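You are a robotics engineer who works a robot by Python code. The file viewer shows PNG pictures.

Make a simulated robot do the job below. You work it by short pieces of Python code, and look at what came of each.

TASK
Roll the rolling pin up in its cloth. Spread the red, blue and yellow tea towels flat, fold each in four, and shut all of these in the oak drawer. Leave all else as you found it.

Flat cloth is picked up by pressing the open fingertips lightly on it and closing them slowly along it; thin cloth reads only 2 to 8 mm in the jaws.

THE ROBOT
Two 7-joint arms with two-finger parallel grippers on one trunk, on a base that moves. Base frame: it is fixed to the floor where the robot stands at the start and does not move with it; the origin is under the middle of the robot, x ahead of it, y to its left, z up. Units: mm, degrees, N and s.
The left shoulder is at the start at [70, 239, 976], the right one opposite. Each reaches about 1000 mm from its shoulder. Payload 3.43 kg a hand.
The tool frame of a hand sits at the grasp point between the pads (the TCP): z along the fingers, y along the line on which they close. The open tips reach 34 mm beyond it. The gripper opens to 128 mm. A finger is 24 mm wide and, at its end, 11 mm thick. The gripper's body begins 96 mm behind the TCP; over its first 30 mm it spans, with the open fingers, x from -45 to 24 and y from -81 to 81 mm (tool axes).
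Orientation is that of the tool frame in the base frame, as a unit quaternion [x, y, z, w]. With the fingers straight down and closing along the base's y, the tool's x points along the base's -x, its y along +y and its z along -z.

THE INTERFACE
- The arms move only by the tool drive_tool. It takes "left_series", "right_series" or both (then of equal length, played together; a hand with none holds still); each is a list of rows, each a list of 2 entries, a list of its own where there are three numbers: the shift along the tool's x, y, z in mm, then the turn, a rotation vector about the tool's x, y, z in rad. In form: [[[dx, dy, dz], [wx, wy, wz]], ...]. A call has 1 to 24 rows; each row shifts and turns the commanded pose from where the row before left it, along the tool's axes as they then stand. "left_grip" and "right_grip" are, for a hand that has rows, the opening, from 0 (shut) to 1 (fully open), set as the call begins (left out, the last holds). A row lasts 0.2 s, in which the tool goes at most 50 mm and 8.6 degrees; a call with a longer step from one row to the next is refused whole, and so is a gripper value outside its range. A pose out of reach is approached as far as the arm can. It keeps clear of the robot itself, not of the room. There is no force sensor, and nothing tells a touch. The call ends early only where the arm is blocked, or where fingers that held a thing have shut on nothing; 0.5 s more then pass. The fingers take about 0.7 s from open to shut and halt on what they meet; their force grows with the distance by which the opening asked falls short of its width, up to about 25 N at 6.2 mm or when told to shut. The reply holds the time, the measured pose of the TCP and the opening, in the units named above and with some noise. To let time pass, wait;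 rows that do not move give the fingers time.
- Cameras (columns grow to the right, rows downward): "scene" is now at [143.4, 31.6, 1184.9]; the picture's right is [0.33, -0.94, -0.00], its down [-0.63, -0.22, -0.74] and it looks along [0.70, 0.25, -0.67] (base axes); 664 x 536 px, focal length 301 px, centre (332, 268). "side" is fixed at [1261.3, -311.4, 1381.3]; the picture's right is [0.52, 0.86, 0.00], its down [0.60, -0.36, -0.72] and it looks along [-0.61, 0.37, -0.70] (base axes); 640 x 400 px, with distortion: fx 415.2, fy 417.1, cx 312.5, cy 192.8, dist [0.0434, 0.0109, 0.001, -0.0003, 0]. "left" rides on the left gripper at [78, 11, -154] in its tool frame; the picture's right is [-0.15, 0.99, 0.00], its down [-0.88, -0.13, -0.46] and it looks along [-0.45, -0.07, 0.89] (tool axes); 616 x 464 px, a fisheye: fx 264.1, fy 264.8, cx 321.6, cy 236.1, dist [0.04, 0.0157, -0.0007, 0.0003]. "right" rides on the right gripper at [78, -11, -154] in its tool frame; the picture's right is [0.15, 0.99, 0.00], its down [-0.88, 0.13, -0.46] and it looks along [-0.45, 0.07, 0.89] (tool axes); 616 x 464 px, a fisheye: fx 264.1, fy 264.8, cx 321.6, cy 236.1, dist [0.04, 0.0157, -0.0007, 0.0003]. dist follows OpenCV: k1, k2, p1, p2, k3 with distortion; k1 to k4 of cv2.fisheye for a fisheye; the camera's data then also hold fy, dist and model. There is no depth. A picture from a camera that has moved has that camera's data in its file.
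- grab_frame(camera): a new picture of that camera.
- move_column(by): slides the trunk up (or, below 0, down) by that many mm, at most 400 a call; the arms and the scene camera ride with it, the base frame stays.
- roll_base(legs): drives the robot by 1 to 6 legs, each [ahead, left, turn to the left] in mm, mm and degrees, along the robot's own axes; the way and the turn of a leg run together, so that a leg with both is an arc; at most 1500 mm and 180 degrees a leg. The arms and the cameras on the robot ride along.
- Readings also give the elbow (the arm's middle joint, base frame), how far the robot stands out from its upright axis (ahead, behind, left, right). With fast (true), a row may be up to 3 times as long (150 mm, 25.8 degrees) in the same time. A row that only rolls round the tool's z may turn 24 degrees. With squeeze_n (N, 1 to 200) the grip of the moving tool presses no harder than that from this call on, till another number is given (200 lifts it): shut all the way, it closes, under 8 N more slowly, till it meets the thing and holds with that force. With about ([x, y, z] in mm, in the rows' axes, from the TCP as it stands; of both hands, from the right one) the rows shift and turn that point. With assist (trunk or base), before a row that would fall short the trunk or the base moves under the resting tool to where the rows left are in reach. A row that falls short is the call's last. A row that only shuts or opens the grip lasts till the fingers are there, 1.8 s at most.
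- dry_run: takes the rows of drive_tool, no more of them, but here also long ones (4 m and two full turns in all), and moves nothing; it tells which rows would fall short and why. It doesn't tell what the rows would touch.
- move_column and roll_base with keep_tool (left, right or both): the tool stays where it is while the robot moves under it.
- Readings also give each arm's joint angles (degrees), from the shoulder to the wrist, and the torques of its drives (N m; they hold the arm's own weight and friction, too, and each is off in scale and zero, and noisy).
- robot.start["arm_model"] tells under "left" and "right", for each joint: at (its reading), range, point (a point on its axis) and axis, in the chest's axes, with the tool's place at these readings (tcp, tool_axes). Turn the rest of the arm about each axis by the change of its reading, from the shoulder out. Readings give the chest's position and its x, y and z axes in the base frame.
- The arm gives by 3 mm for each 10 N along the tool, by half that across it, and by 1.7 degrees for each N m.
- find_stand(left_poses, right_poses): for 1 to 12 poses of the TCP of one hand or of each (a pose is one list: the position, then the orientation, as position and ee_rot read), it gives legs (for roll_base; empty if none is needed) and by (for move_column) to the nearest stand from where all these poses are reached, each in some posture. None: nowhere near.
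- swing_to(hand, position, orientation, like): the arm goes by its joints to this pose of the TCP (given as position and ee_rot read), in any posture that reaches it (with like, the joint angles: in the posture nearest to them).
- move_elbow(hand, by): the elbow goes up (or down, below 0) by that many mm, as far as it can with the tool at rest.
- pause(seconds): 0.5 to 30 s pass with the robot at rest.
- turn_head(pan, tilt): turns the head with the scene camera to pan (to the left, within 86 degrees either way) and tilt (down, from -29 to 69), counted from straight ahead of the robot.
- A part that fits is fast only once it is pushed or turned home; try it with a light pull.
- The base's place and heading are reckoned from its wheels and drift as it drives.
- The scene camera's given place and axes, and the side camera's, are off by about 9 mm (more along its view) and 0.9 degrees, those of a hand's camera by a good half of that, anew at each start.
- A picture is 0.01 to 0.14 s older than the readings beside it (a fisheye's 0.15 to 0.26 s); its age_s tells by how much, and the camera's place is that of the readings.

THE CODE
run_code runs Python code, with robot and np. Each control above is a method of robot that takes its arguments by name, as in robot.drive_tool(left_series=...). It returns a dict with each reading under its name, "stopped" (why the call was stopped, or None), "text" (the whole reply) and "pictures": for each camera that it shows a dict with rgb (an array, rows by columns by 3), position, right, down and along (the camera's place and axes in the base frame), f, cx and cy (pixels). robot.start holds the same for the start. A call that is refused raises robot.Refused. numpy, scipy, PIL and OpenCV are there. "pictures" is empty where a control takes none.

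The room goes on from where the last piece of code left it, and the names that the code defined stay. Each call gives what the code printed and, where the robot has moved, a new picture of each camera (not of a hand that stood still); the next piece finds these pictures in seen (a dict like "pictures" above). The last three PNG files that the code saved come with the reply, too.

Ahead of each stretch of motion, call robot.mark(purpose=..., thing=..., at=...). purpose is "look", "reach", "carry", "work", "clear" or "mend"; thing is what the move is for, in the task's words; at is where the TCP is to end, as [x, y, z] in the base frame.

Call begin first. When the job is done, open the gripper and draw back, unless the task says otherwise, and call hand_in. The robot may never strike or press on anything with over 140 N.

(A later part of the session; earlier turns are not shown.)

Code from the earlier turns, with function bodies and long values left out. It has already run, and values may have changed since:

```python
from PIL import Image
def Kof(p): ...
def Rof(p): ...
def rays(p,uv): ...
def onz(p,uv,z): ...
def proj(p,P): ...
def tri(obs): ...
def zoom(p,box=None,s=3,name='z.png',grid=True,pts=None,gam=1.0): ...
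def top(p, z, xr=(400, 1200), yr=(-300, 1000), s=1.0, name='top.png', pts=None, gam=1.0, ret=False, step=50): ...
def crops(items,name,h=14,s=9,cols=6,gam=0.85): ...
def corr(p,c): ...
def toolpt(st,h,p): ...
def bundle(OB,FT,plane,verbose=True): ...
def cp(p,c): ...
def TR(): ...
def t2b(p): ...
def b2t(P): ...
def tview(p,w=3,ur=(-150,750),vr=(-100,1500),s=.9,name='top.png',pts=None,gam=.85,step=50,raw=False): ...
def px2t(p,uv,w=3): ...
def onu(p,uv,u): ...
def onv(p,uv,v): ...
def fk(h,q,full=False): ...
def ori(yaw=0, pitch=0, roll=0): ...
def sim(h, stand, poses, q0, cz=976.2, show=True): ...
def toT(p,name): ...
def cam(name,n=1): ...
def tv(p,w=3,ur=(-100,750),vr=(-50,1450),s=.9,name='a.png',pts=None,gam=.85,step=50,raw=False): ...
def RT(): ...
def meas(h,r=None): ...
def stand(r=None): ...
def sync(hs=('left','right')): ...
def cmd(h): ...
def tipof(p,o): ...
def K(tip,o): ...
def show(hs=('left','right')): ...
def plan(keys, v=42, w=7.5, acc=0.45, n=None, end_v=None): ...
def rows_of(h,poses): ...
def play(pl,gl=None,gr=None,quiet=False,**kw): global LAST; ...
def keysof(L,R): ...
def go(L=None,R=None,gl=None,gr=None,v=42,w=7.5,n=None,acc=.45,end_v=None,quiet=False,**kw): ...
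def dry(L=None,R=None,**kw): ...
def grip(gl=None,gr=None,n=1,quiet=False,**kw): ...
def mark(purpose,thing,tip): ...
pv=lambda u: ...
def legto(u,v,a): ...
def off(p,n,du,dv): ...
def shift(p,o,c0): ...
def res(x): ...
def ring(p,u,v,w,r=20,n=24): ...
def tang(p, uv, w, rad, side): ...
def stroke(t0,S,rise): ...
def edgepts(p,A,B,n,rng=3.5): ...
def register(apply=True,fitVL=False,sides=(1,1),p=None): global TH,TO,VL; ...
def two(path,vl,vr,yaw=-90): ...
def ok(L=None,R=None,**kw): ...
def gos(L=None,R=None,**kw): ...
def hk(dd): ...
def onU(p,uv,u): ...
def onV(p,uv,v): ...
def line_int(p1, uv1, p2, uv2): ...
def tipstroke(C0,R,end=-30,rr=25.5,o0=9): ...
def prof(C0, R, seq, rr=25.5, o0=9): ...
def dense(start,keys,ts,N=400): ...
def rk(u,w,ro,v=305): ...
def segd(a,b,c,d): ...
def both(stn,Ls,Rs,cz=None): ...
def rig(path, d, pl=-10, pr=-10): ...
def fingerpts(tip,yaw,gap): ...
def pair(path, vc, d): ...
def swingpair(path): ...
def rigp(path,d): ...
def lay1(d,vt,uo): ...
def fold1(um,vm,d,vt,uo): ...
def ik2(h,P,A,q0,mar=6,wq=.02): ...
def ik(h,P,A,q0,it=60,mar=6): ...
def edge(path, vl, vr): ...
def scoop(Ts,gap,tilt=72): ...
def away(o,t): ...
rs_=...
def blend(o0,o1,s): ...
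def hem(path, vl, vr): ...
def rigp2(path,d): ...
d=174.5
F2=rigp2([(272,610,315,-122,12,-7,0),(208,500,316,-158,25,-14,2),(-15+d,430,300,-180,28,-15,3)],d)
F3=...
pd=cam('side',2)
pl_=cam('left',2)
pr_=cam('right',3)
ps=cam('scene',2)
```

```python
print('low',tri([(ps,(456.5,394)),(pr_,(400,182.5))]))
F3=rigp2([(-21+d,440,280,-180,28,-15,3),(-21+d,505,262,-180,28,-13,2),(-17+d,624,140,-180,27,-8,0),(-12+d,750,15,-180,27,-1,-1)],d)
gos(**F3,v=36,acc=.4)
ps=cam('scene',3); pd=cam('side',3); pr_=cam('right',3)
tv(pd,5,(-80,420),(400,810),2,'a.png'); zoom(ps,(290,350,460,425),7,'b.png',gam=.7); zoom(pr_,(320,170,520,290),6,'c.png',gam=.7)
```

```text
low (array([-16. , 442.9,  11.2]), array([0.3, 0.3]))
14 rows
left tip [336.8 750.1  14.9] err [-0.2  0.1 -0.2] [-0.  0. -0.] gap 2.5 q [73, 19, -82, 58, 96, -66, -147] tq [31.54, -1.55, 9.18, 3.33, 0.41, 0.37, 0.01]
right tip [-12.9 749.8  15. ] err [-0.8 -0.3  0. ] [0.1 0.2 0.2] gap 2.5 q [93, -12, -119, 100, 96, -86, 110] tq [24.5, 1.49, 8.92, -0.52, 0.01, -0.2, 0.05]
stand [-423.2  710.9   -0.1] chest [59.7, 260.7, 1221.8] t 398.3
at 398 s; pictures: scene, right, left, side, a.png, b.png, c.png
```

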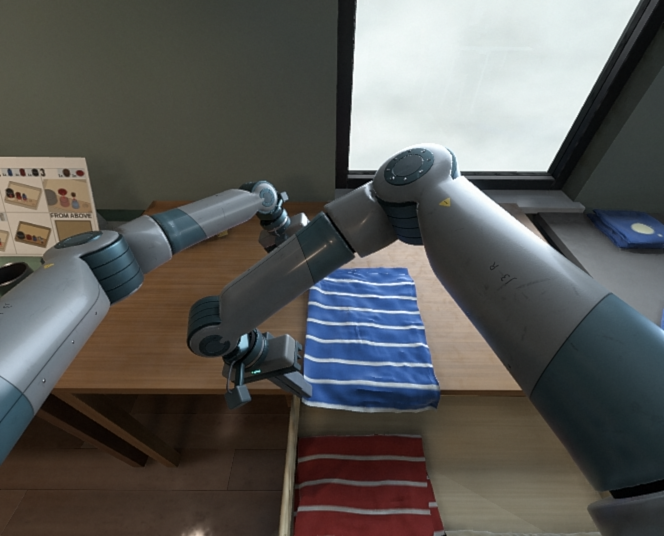

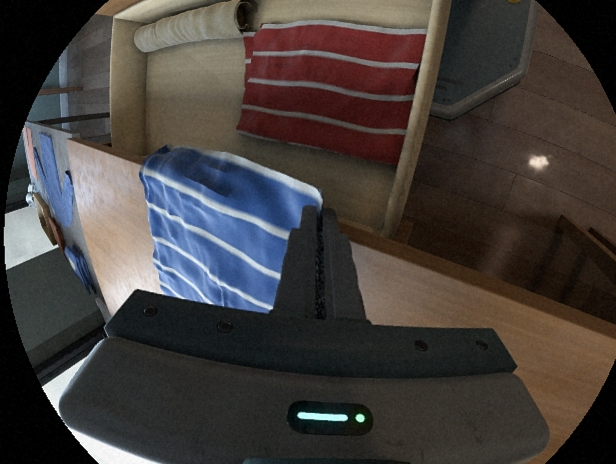

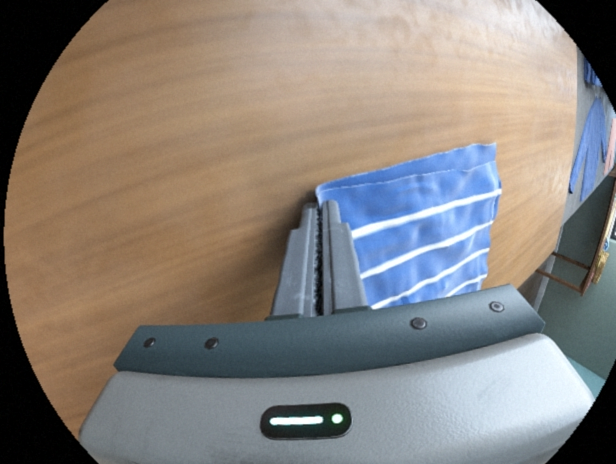

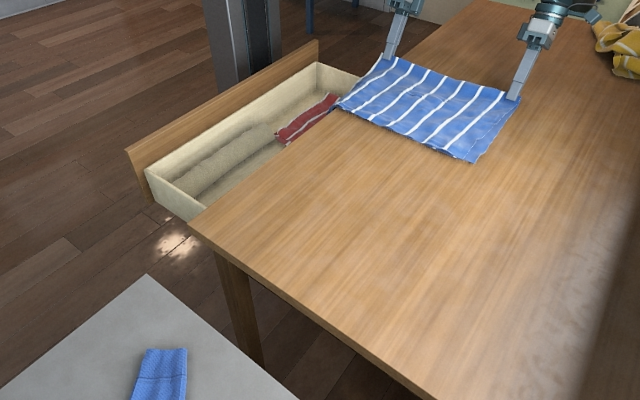

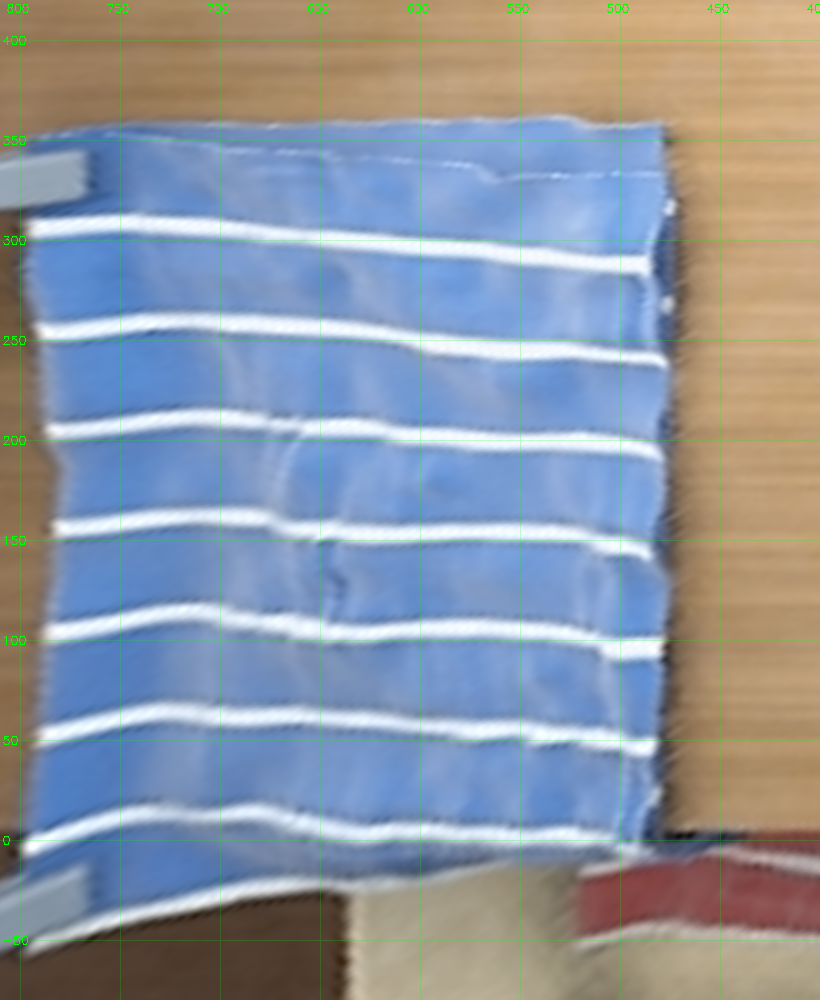

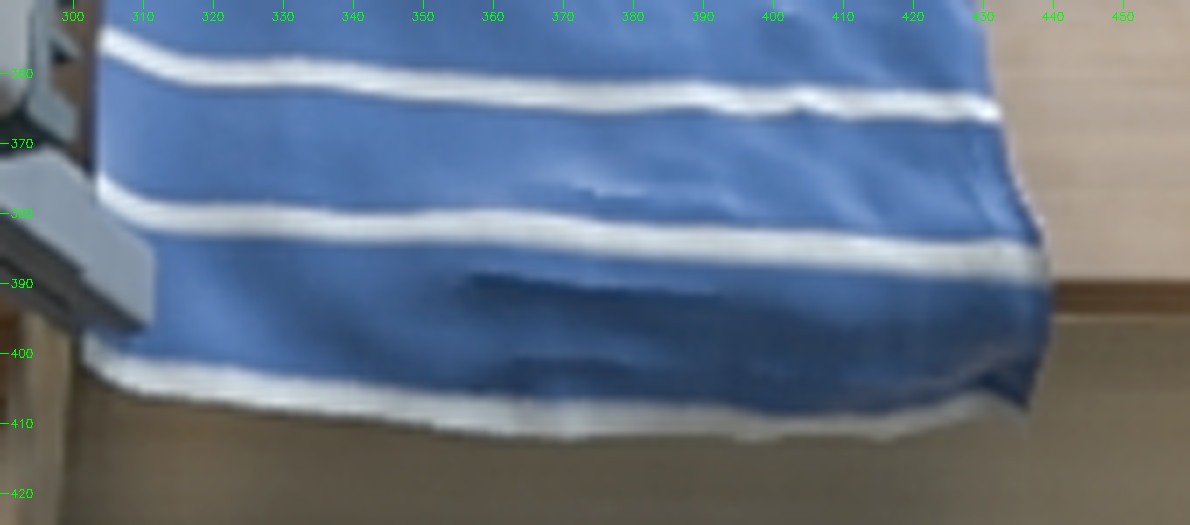

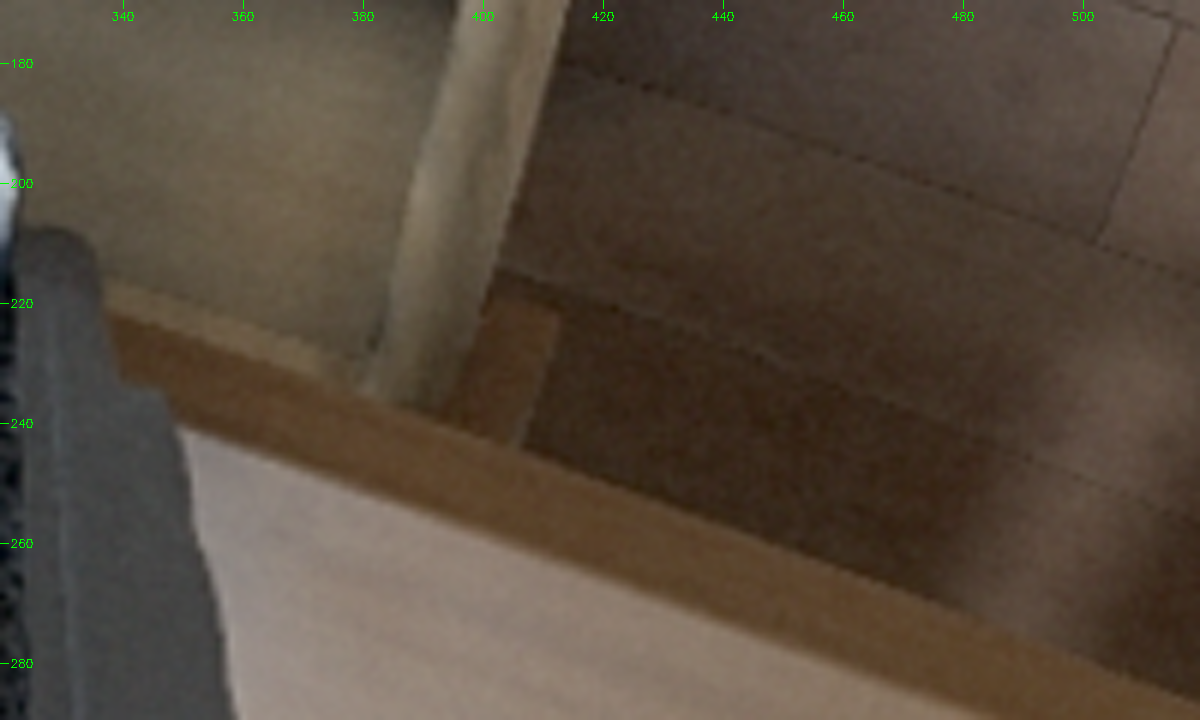

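```python
mark('clear','blue tea towel',(290,950,150))
grip(gl=20,gr=20,squeeze_n=200,quiet=True)
F4=rigp2([(-12+d,774,40,-180,27,-1,-1)],d)
gos(L=F4['L']+[K((320,850,105),ori(-160,0,18)),K((260,960,140),ori(-115,0,22))],R=F4['R']+[K((30,765,110),ori(8,0,-15)),K((200,740,150),ori(55,0,-20))])
mark('reach','blue tea towel (overhanging edge)',(-4,515,7))
LAST=robot.roll_base(legs=[legto(-730,470,0)]); sync(); register(sides=(1,1)); show()
E=edge([(-52,-3,72)],750,518)
Lk=[K((-60,735,75),ori(-98,0,50))]+E['L']; Rk=[K((-85,510,80),ori(78,0,-50))]+E['R']
both(stand(),Lk,Rk); print(ok(Lk,Rk))
```

```text
12 rows
left tip [259.8 960.1 139.5] err [-0.2  0.4 -0.6] [-0.4 -0.  -0.2] gap 19.6 q [85, 51, -88, 106, 75, -70, -58] tq [25.36, -0.72, 11.12, 1.49, -0.22, 0.44, 0.07]
right tip [199.5 739.4 150.1] err [-0.5 -0.6  0.1] [ 0.  -0.  -0.2] gap 19.6 q [104, 4, -110, 95, 86, -81, 36] tq [27.42, 2.88, 9.78, -2.49, -0.58, 0.14, -0.03]
stand [-423.1  710.9   -0.1] chest [59.2, 261.0, 1219.8] t 401.9
reg du,dv,dth,dVL [2.01, 0.32, 0.0, 0.0] n 54 25 14 inl 47 25 8
left tip [-45.4 719.4 140.3] err [0. 0. 0.] [0. 0. 0.] gap 19.6 q [85, 51, -88, 106, 75, -70, -58] tq [24.34, -0.27, 10.32, 1.04, -0.17, 0.48, 0.04]
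right tip [-105.6  499.   150.4] err [0. 0. 0.] [0. 0. 0.] gap 19.6 q [104, 4, -110, 95, 86, -81, 36] tq [27.07, 1.47, 9.54, -2.77, -0.52, 0.21, -0.02]
stand [-728.3  470.9   -0.1] chest [-136.4, -77.3, 1219.8] t 404.8
L [ 58.  57. -80. 122.  20. -62. -19.] 0 R [  98.   -5. -127.  106.   47.  -84.   47.] 0 dist 212
L [ 37.  51. -79. 112. -30. -60.   8.] 0 R [  81.   -7. -141.   95.   12.  -92.   52.] 0 dist 232
True
at 405 s; pictures: scene, right, left, side
```

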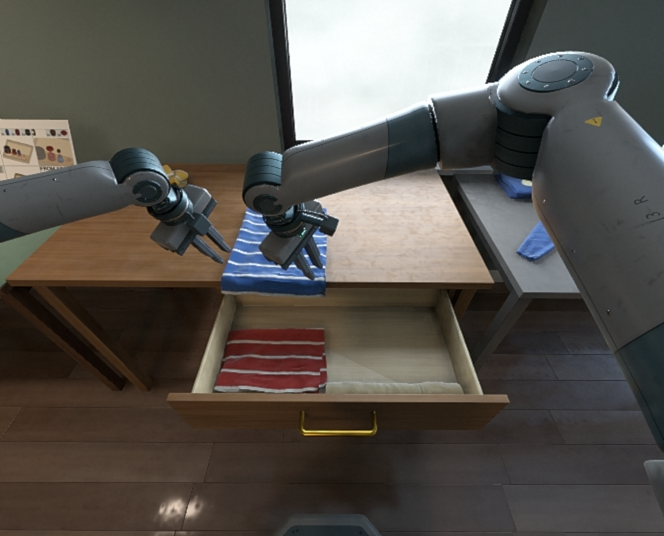

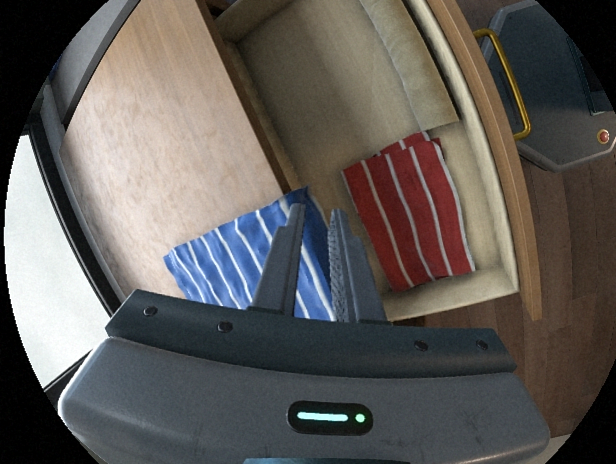

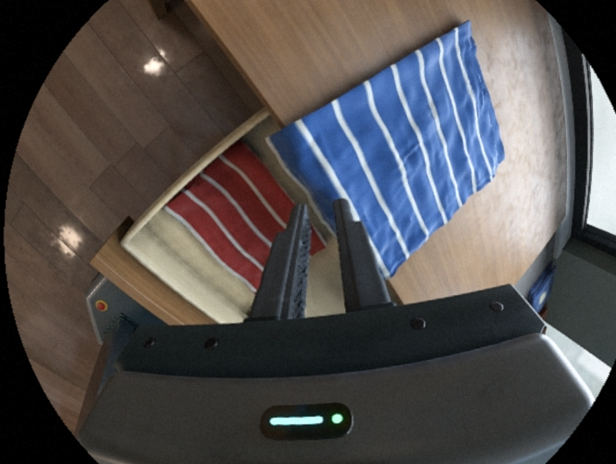

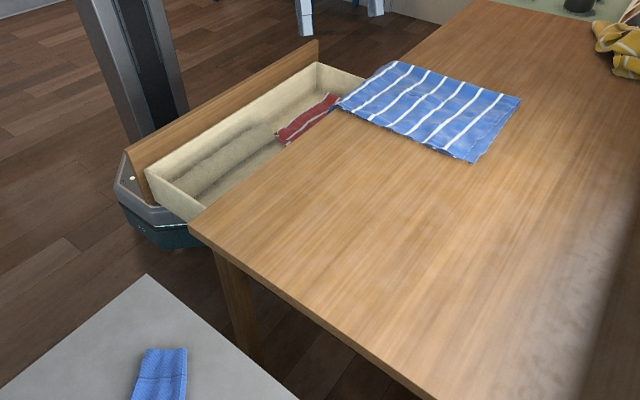

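```python
gos(L=Lk,R=Rk,gl=72,gr=72)
pl_=cam('left',3); pr_=cam('right',3); ps=cam('scene',3); pd=cam('side',3)
zoom(pl_,(200,90,440,330),4,'a.png',gam=.7); zoom(pr_,(200,90,440,330),4,'b.png',gam=.7); zoom(ps,(210,260,345,310),9,'c.png',gam=.7)
```

```text
10 rows
left tip [-52.2 750.4  -4. ] err [-0.1  0.4 -1. ] [-0.1  0.1 -0. ] gap 72.0 q [41, 52, -84, 112, -30, -62, 11] tq [18.36, 7.71, 8.27, 5.89, -0.83, -0.22, 0.04]
right tip [-51.6 518.9  -3.1] err [ 0.4  0.9 -0.1] [-0.1  0.   0.1] gap 71.7 q [77, -2, -133, 97, 5, -95, 44] tq [25.94, -0.84, 7.98, 0.76, -0.87, -0.32, 0.01]
stand [-728.4  470.8   -0.1] chest [-136.8, -76.9, 1219.1] t 407.5
at 407 s; pictures: scene, right, left, side, a.png, b.png, c.png
```

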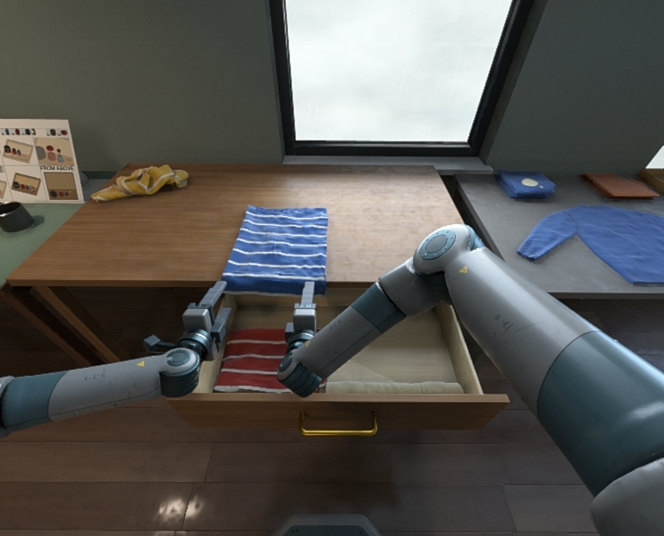

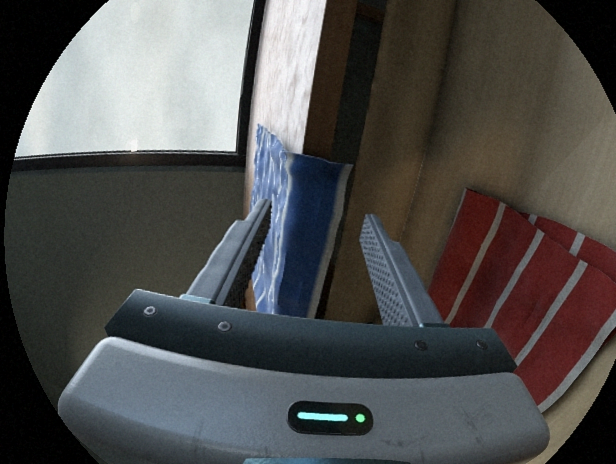

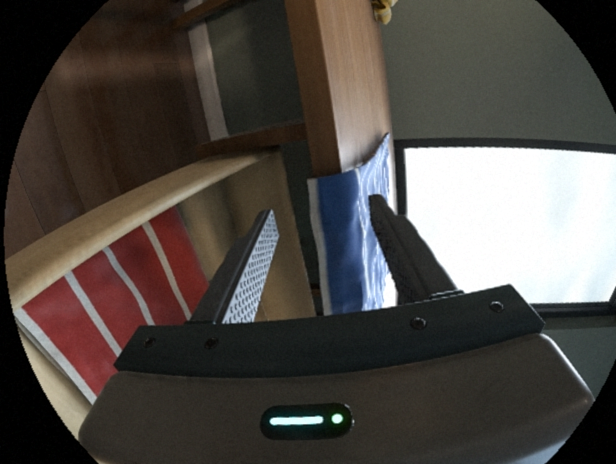

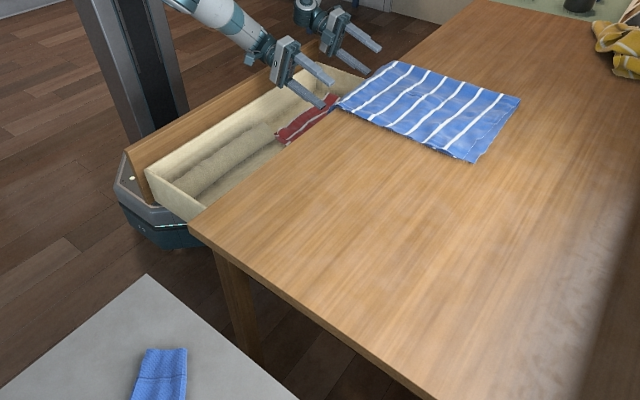

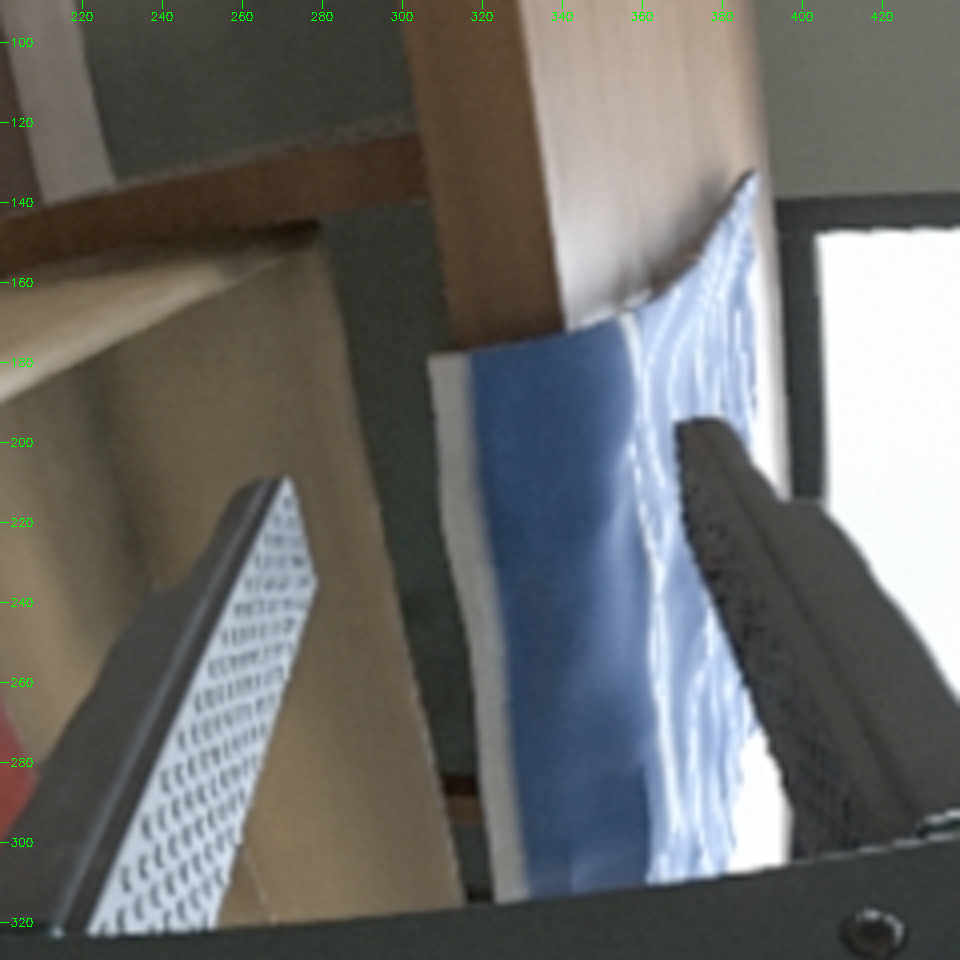

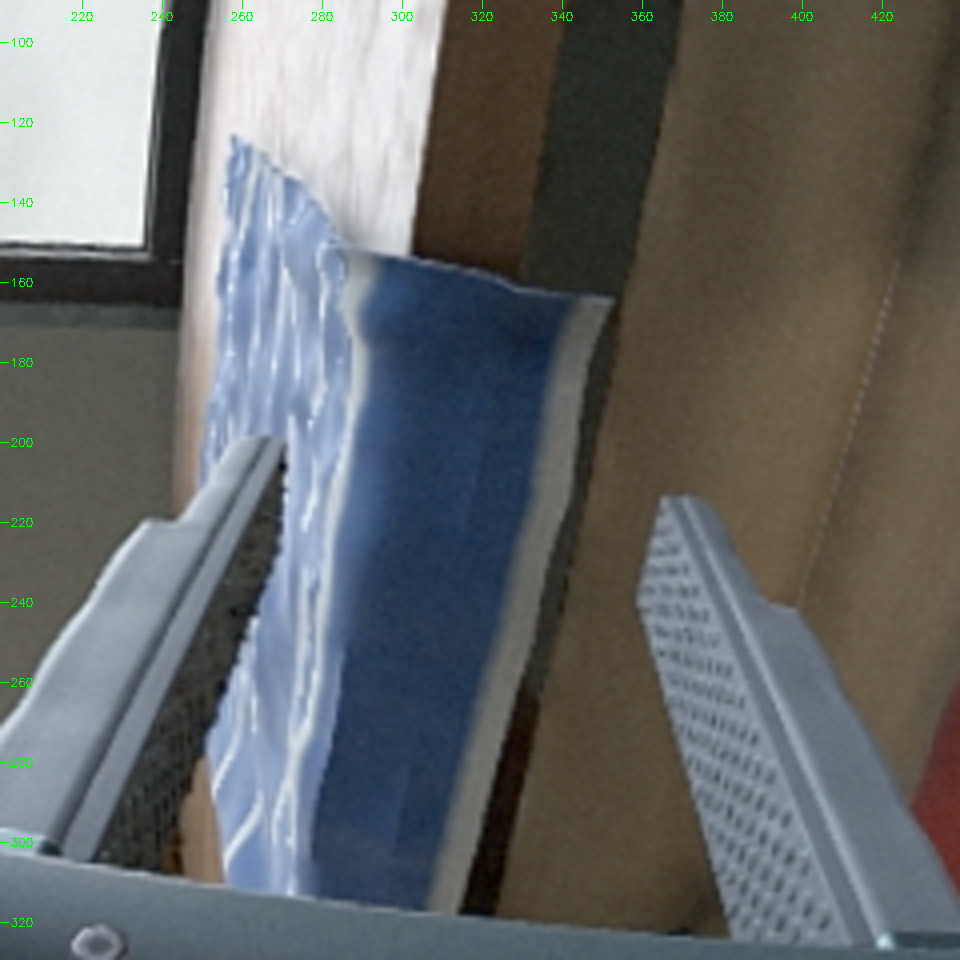

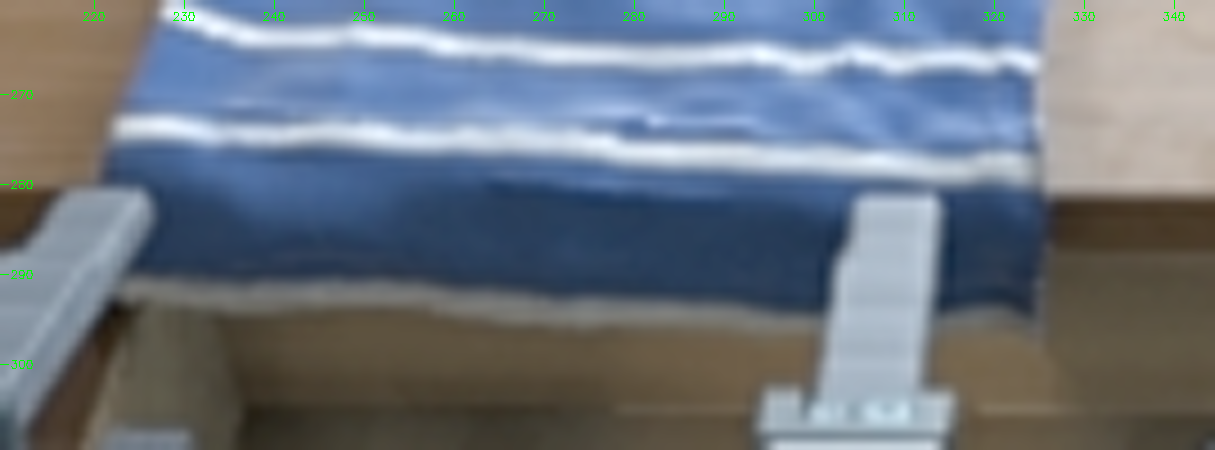

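```python
print('R corner',tri([(pr_,(353,164)),(ps,(324.5,296))]))
print('L corner',tri([(pl_,(306.5,178)),(ps,(221,292.5))]))
def edge_at(ph,uv,ys):
    # point on the hand camera's ray whose scene row is ys
    us=np.arange(-50,10,.5); P=np.array([onU(ph,uv,u)[0] for u in us]); y=proj(ps,P)[:,1]; return P[np.argmin(abs(y-ys))].round(1)
print(edge_at(pr_,(344,200),296.3),edge_at(pr_,(342,215),296.3),edge_at(pl_,(308,200),293),edge_at(pl_,(310,220),293))
```

```text
R corner (array([-16.7, 479.3, -43.2]), array([1.4, 1.4]))
L corner (array([-20.5, 773.6, -26.2]), array([1., 1.]))
[-23.5 510.3 -37.4] [-22.5 525.6 -39. ] [-23.  755.1 -26.5] [-20.5 734.7 -29.2]
at 407 s; pictures: none, as the robot has not moved
```

```python
def sc2(TL,gl,TR,gr,vl,vr): return dict(L=edge(scoop(TL,gl),vl,vr)['L'],R=edge(scoop(TR,gr),vl,vr)['R'])
gos(**sc2([(-42,-42),(5,-42)],62,[(-42,-54),(16,-56)],78,754,514),gl=62,gr=78,v=25,quiet=True)
gos(**sc2([(0,-34),(-5,-27),(-11,-24)],62,[(8,-48),(-2,-36),(-12,-32)],78,754,514),v=12,quiet=True)
grip(gl=30,gr=30,squeeze_n=24)
pl_=cam('left',3); pr_=cam('right',3)
Image.fromarray(np.hstack([rs_(p,(230,110,420,330),4) for p in(pl_,pr_)])).save('a.png')
```

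```text
1 rows
left tip [ -0.8 754.7   4.7] err [ 0.7  0.7 -0.7] [-0.2  0.3 -0. ] gap 30.2 q [45, 50, -83, 106, -26, -57, 10] tq [19.96, 8.15, 9.07, 6.27, -0.83, -0.21, 0.13]
right tip [  0.7 514.4   4.4] err [ 0.7  0.4 -0.6] [-0.2  0.1  0.1] gap 30.2 q [73, 3, -123, 90, -1, -87, 33] tq [26.28, -1.19, 8.92, 0.56, -1.14, -0.27, -0.02]
stand [-728.3  470.9   -0.1] chest [-136.4, -77.0, 1219.5] t 415.7
at 416 s; pictures: scene, right, left, side, a.png
```

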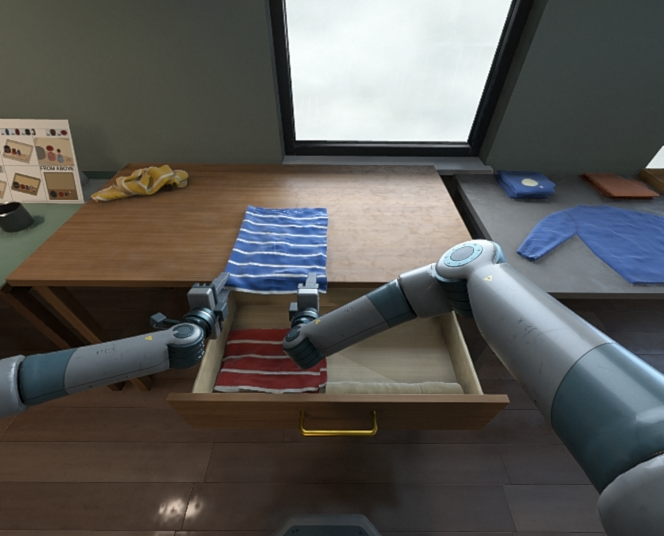

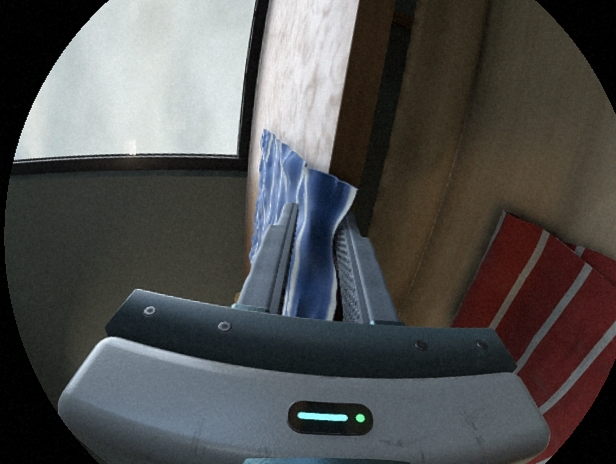

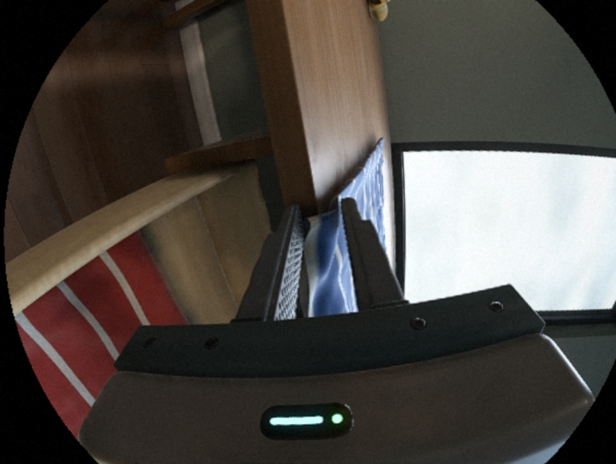

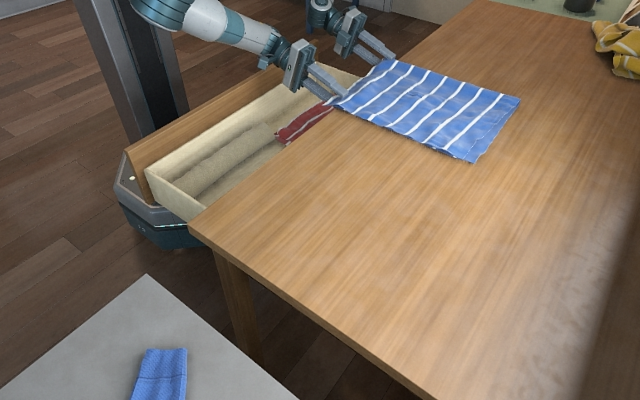

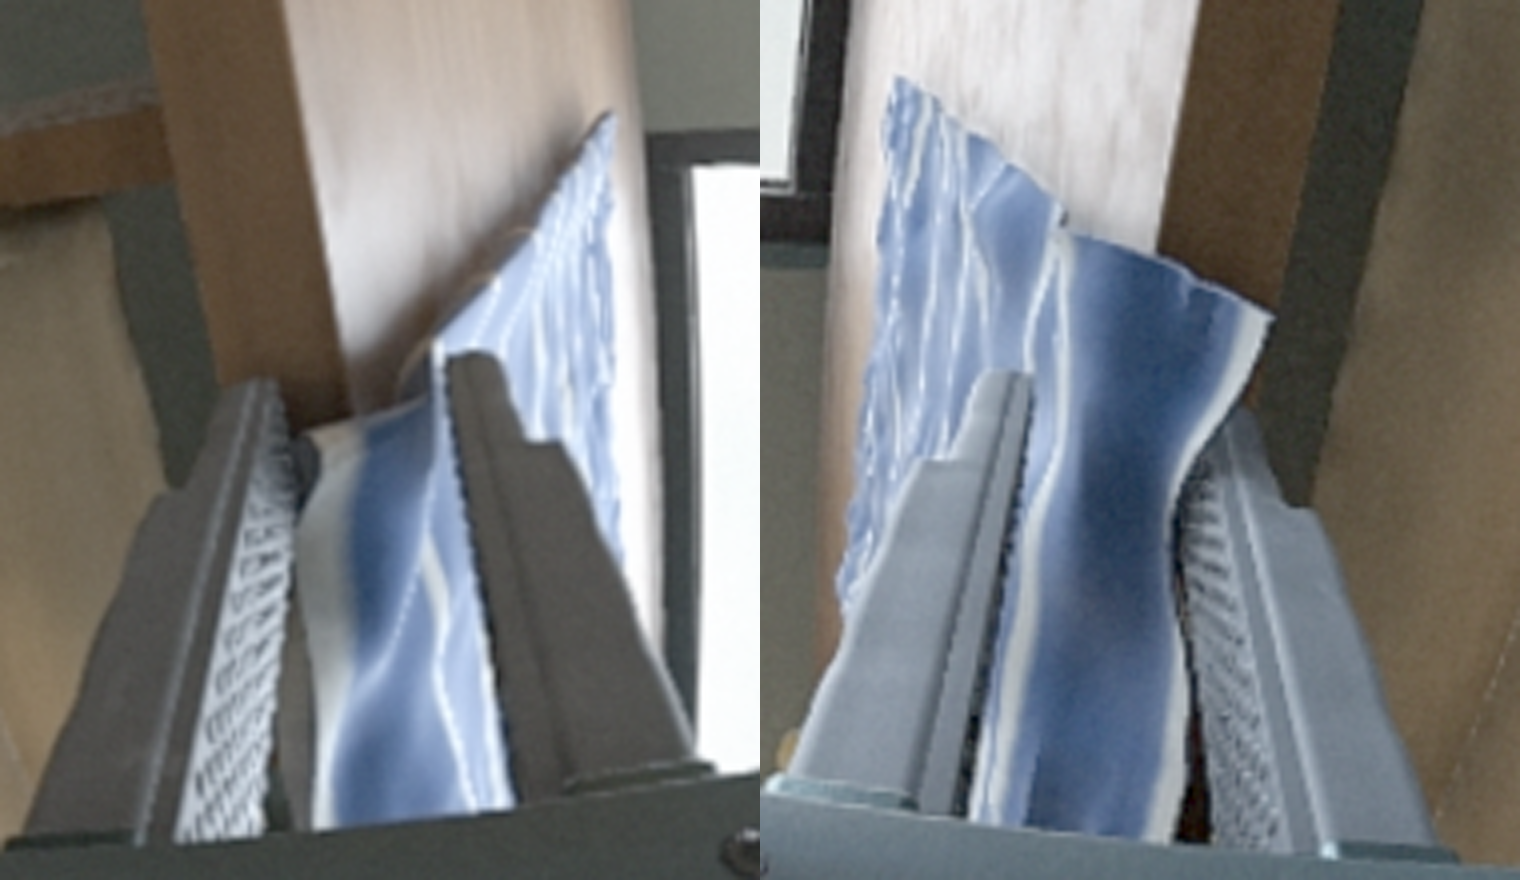

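```python
show()
go(L=edge([(-3,5.5,72)],754,514)['L'],R=edge([(-2.5,5,72)],754,514)['R'],n=1,acc=1,gl=0,gr=0,squeeze_n=24)
pl_=cam('left',3); pr_=cam('right',3)
Image.fromarray(np.hstack([rs_(p,(230,110,420,330),4) for p in(pl_,pr_)])).save('a.png')
```

```text
left tip [ -0.8 754.7   4.7] err [ 0.7  0.7 -0.7] [-0.2  0.3 -0. ] gap 30.2 q [45, 50, -83, 106, -26, -57, 10] tq [19.96, 8.15, 9.07, 6.27, -0.83, -0.21, 0.13]
right tip [  0.7 514.4   4.4] err [ 0.7  0.4 -0.6] [-0.2  0.1  0.1] gap 30.2 q [73, 3, -123, 90, -1, -87, 33] tq [26.28, -1.19, 8.92, 0.56, -1.14, -0.27, -0.02]
stand [-728.3  470.9   -0.1] chest [-136.4, -77.0, 1219.5] t 415.7
1 rows
left tip [ -2.9 754.2   5. ] err [ 0.1  0.2 -0.5] [ 0.2  0.  -0. ] gap 13.2 q [45, 50, -83, 106, -26, -58, 10] tq [18.99, 8.16, 9.28, 5.62, -1.0, -0.34, 0.1]
right tip [ -1.4 514.3   4.7] err [ 1.1  0.2 -0.4] [-0.1 -0.2  0.2] gap 2.8 q [73, 3, -123, 91, -1, -87, 33] tq [24.32, -1.8, 7.7, 0.91, -0.69, -0.08, 0.02]
stand [-728.3  470.9   -0.1] chest [-136.6, -77.1, 1219.5] t 416.7
at 417 s; pictures: scene, right, left, side, a.png
```

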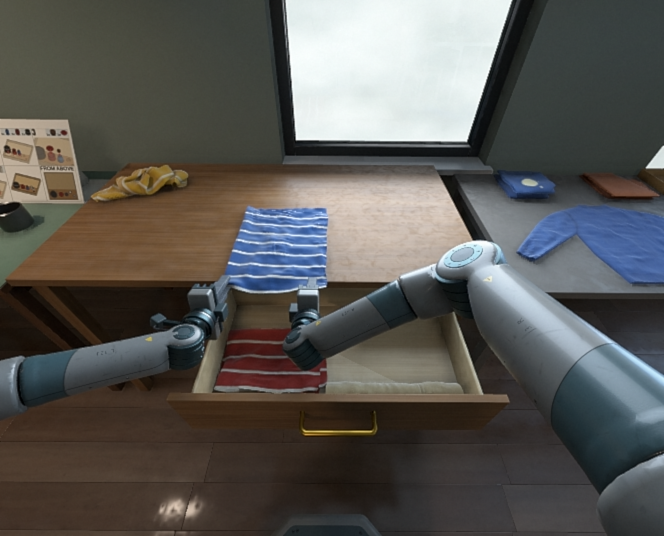

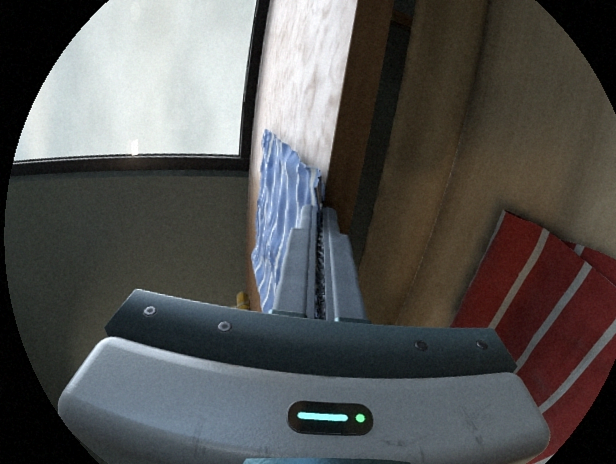

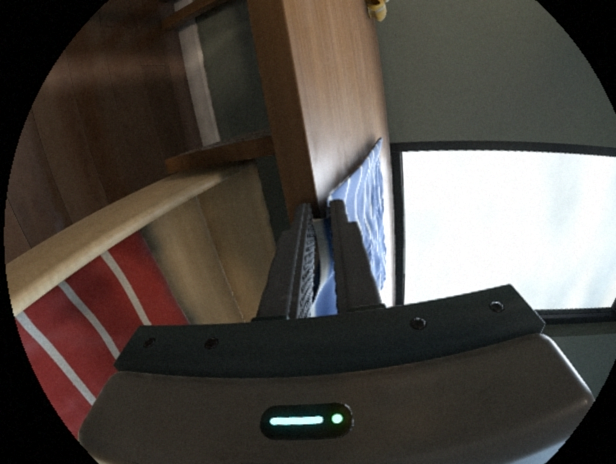

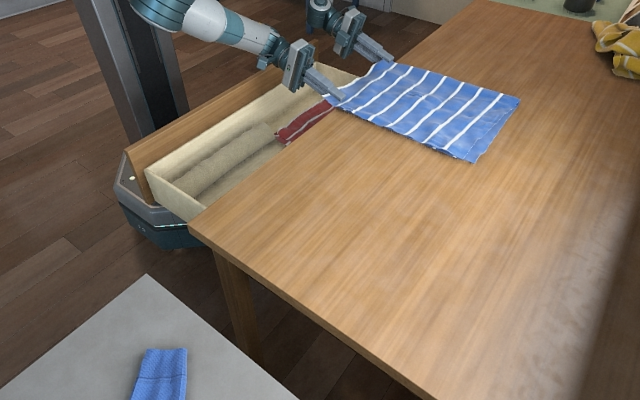

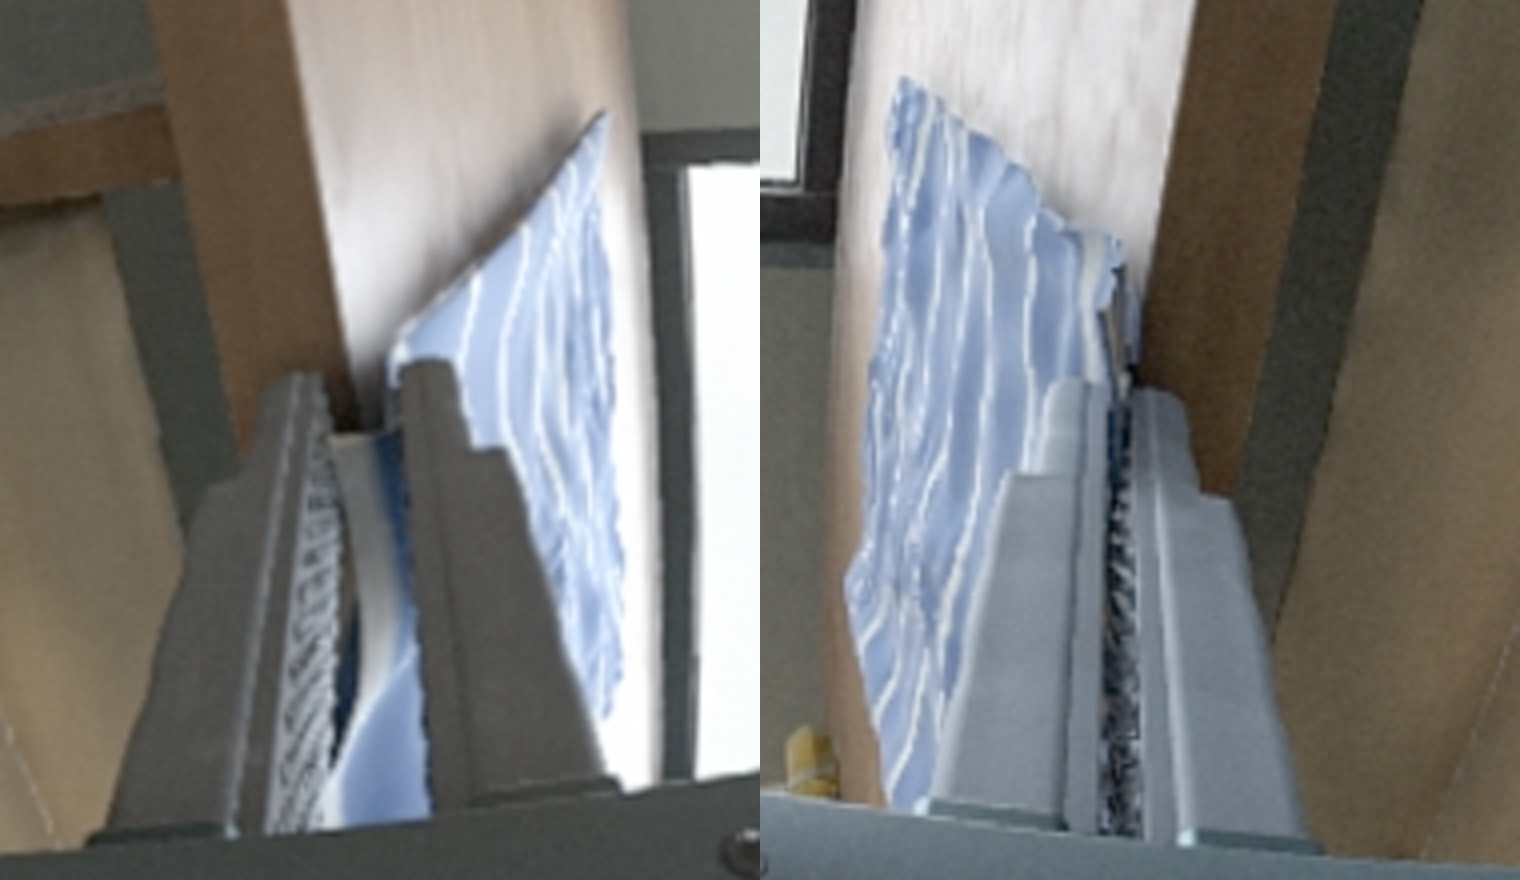

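```python
mark('mend','blue tea towel (edge crosswise in the left jaws)',(-12,754,8))
grip(gl=24,quiet=True,squeeze_n=24)
go(L=edge([(-13,754*0+12,72)],754,514)['L'],v=8,quiet=True)
pl_=cam('left',3); a=rs_(pl_,(230,110,420,330),4)
grip(gl=0,squeeze_n=24)
pl_=cam('left',3)
Image.fromarray(np.hstack([a,rs_(pl_,(230,110,420,330),4)])).save('a.png')
```

```text
1 rows
left tip [-12.7 754.4  11.8] err [ 0.3  0.4 -0.2] [-0.1  0.1 -0. ] gap 3.1 q [44, 51, -82, 109, -26, -59, 9] tq [19.67, 8.41, 9.04, 5.79, -0.85, -0.16, 0.05]
stand [-728.3  470.9   -0.1] chest [-136.7, -77.1, 1219.5] t 419.0
at 419 s; pictures: scene, left, side, a.png
```

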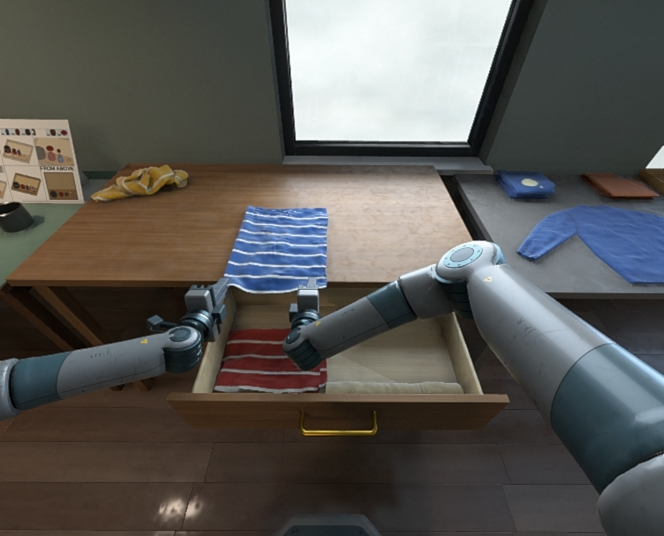

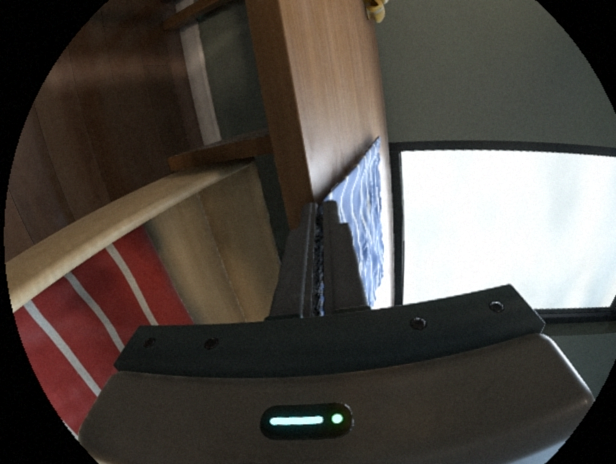

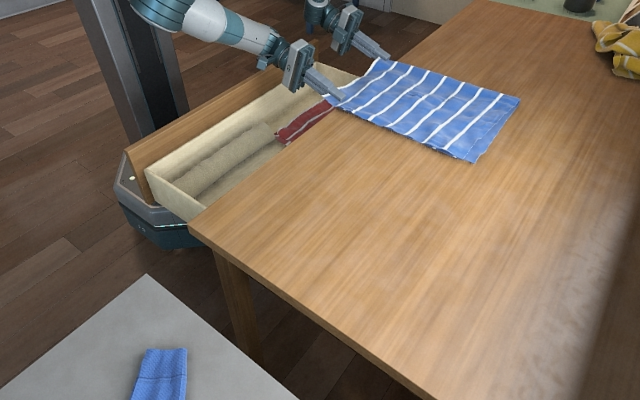

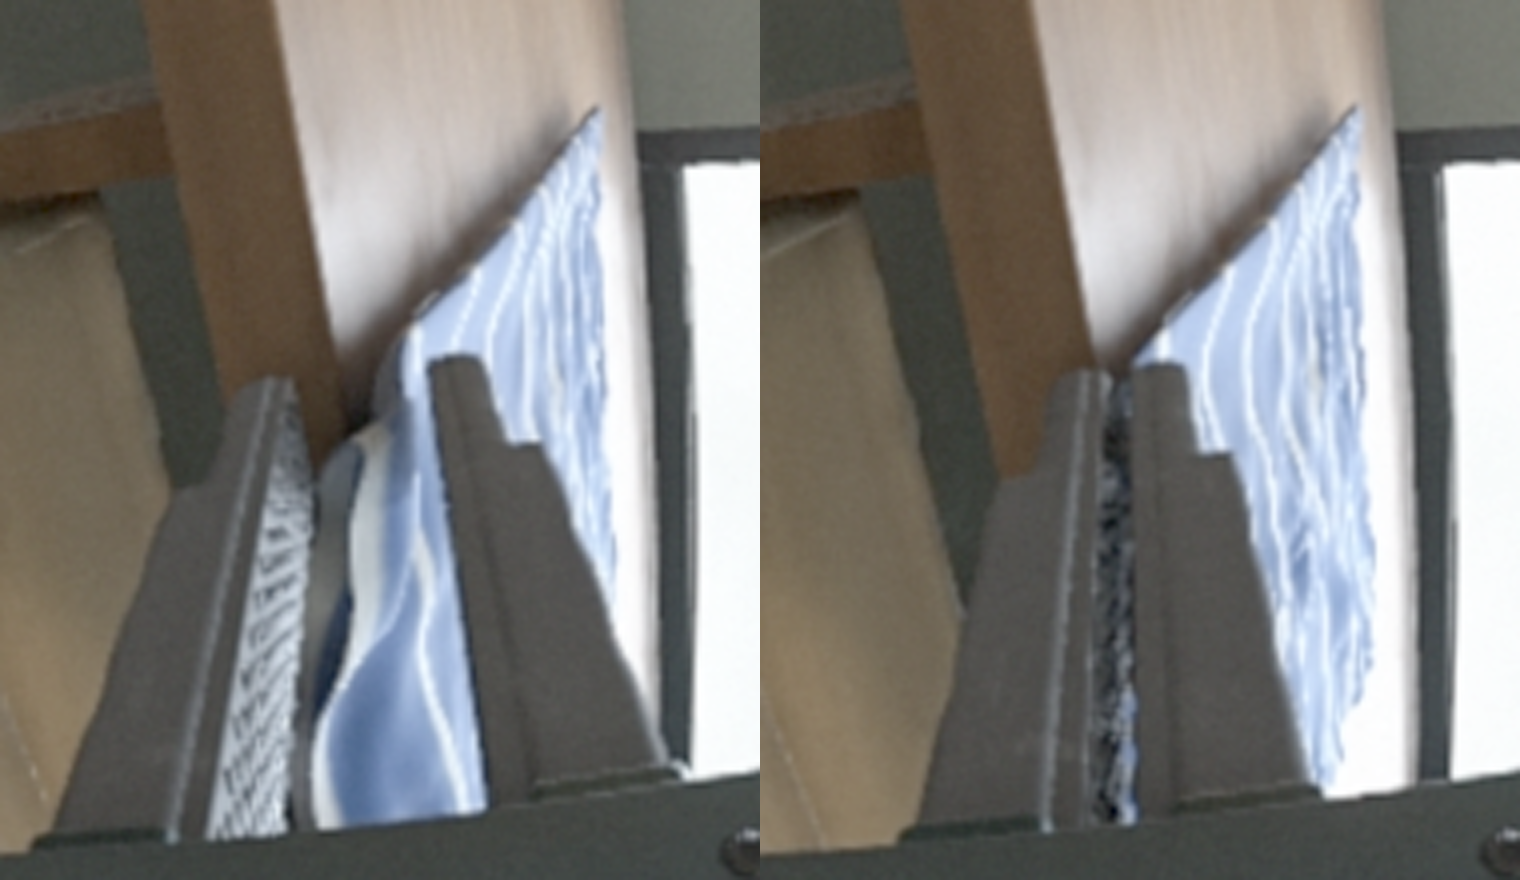

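```python
mark('work','blue tea towel (second fold, into the oak drawer)',(-170,425,-170))
Lk=[K((-6,755,66),ori(-90,0,62)),K((22,745,208),ori(-90,0,45)),K((50,690,392),ori(-90,0,35))]
Rk=[K((2,513,59),ori(90,0,-62)),K((25,502,200),ori(90,0,-45)),K((50,446,384),ori(90,0,-35))]
gos(L=Lk,R=Rk,v=38)
ps=cam('scene',3); pd=cam('side',3); pl_=cam('left',2); pr_=cam('right',2)
zoom(ps,(190,70,390,290),4,'a.png',gam=.6); zoom(pd,(300,0,460,150),6,'b.png')
```

```text
13 rows
left tip [ 50.7 689.9 391.8] err [ 0.7 -0.1 -0.2] [-0.1  0.1 -0. ] gap 3.1 q [100, 37, -74, 93, 70, -90, -37] tq [28.39, -2.6, 10.38, 0.46, -0.6, 0.41, 0.11]
right tip [ 49.9 445.9 383.9] err [-0.2 -0.1 -0.1] [-0.1 -0.2  0.1] gap 2.8 q [110, 16, -92, 84, 76, -82, -20] tq [29.89, 1.25, 10.08, -2.43, -0.79, 0.5, 0.02]
stand [-728.3  470.8   -0.1] chest [-135.0, -77.8, 1219.7] t 422.2
at 422 s; pictures: scene, right, left, side, a.png, b.png
```

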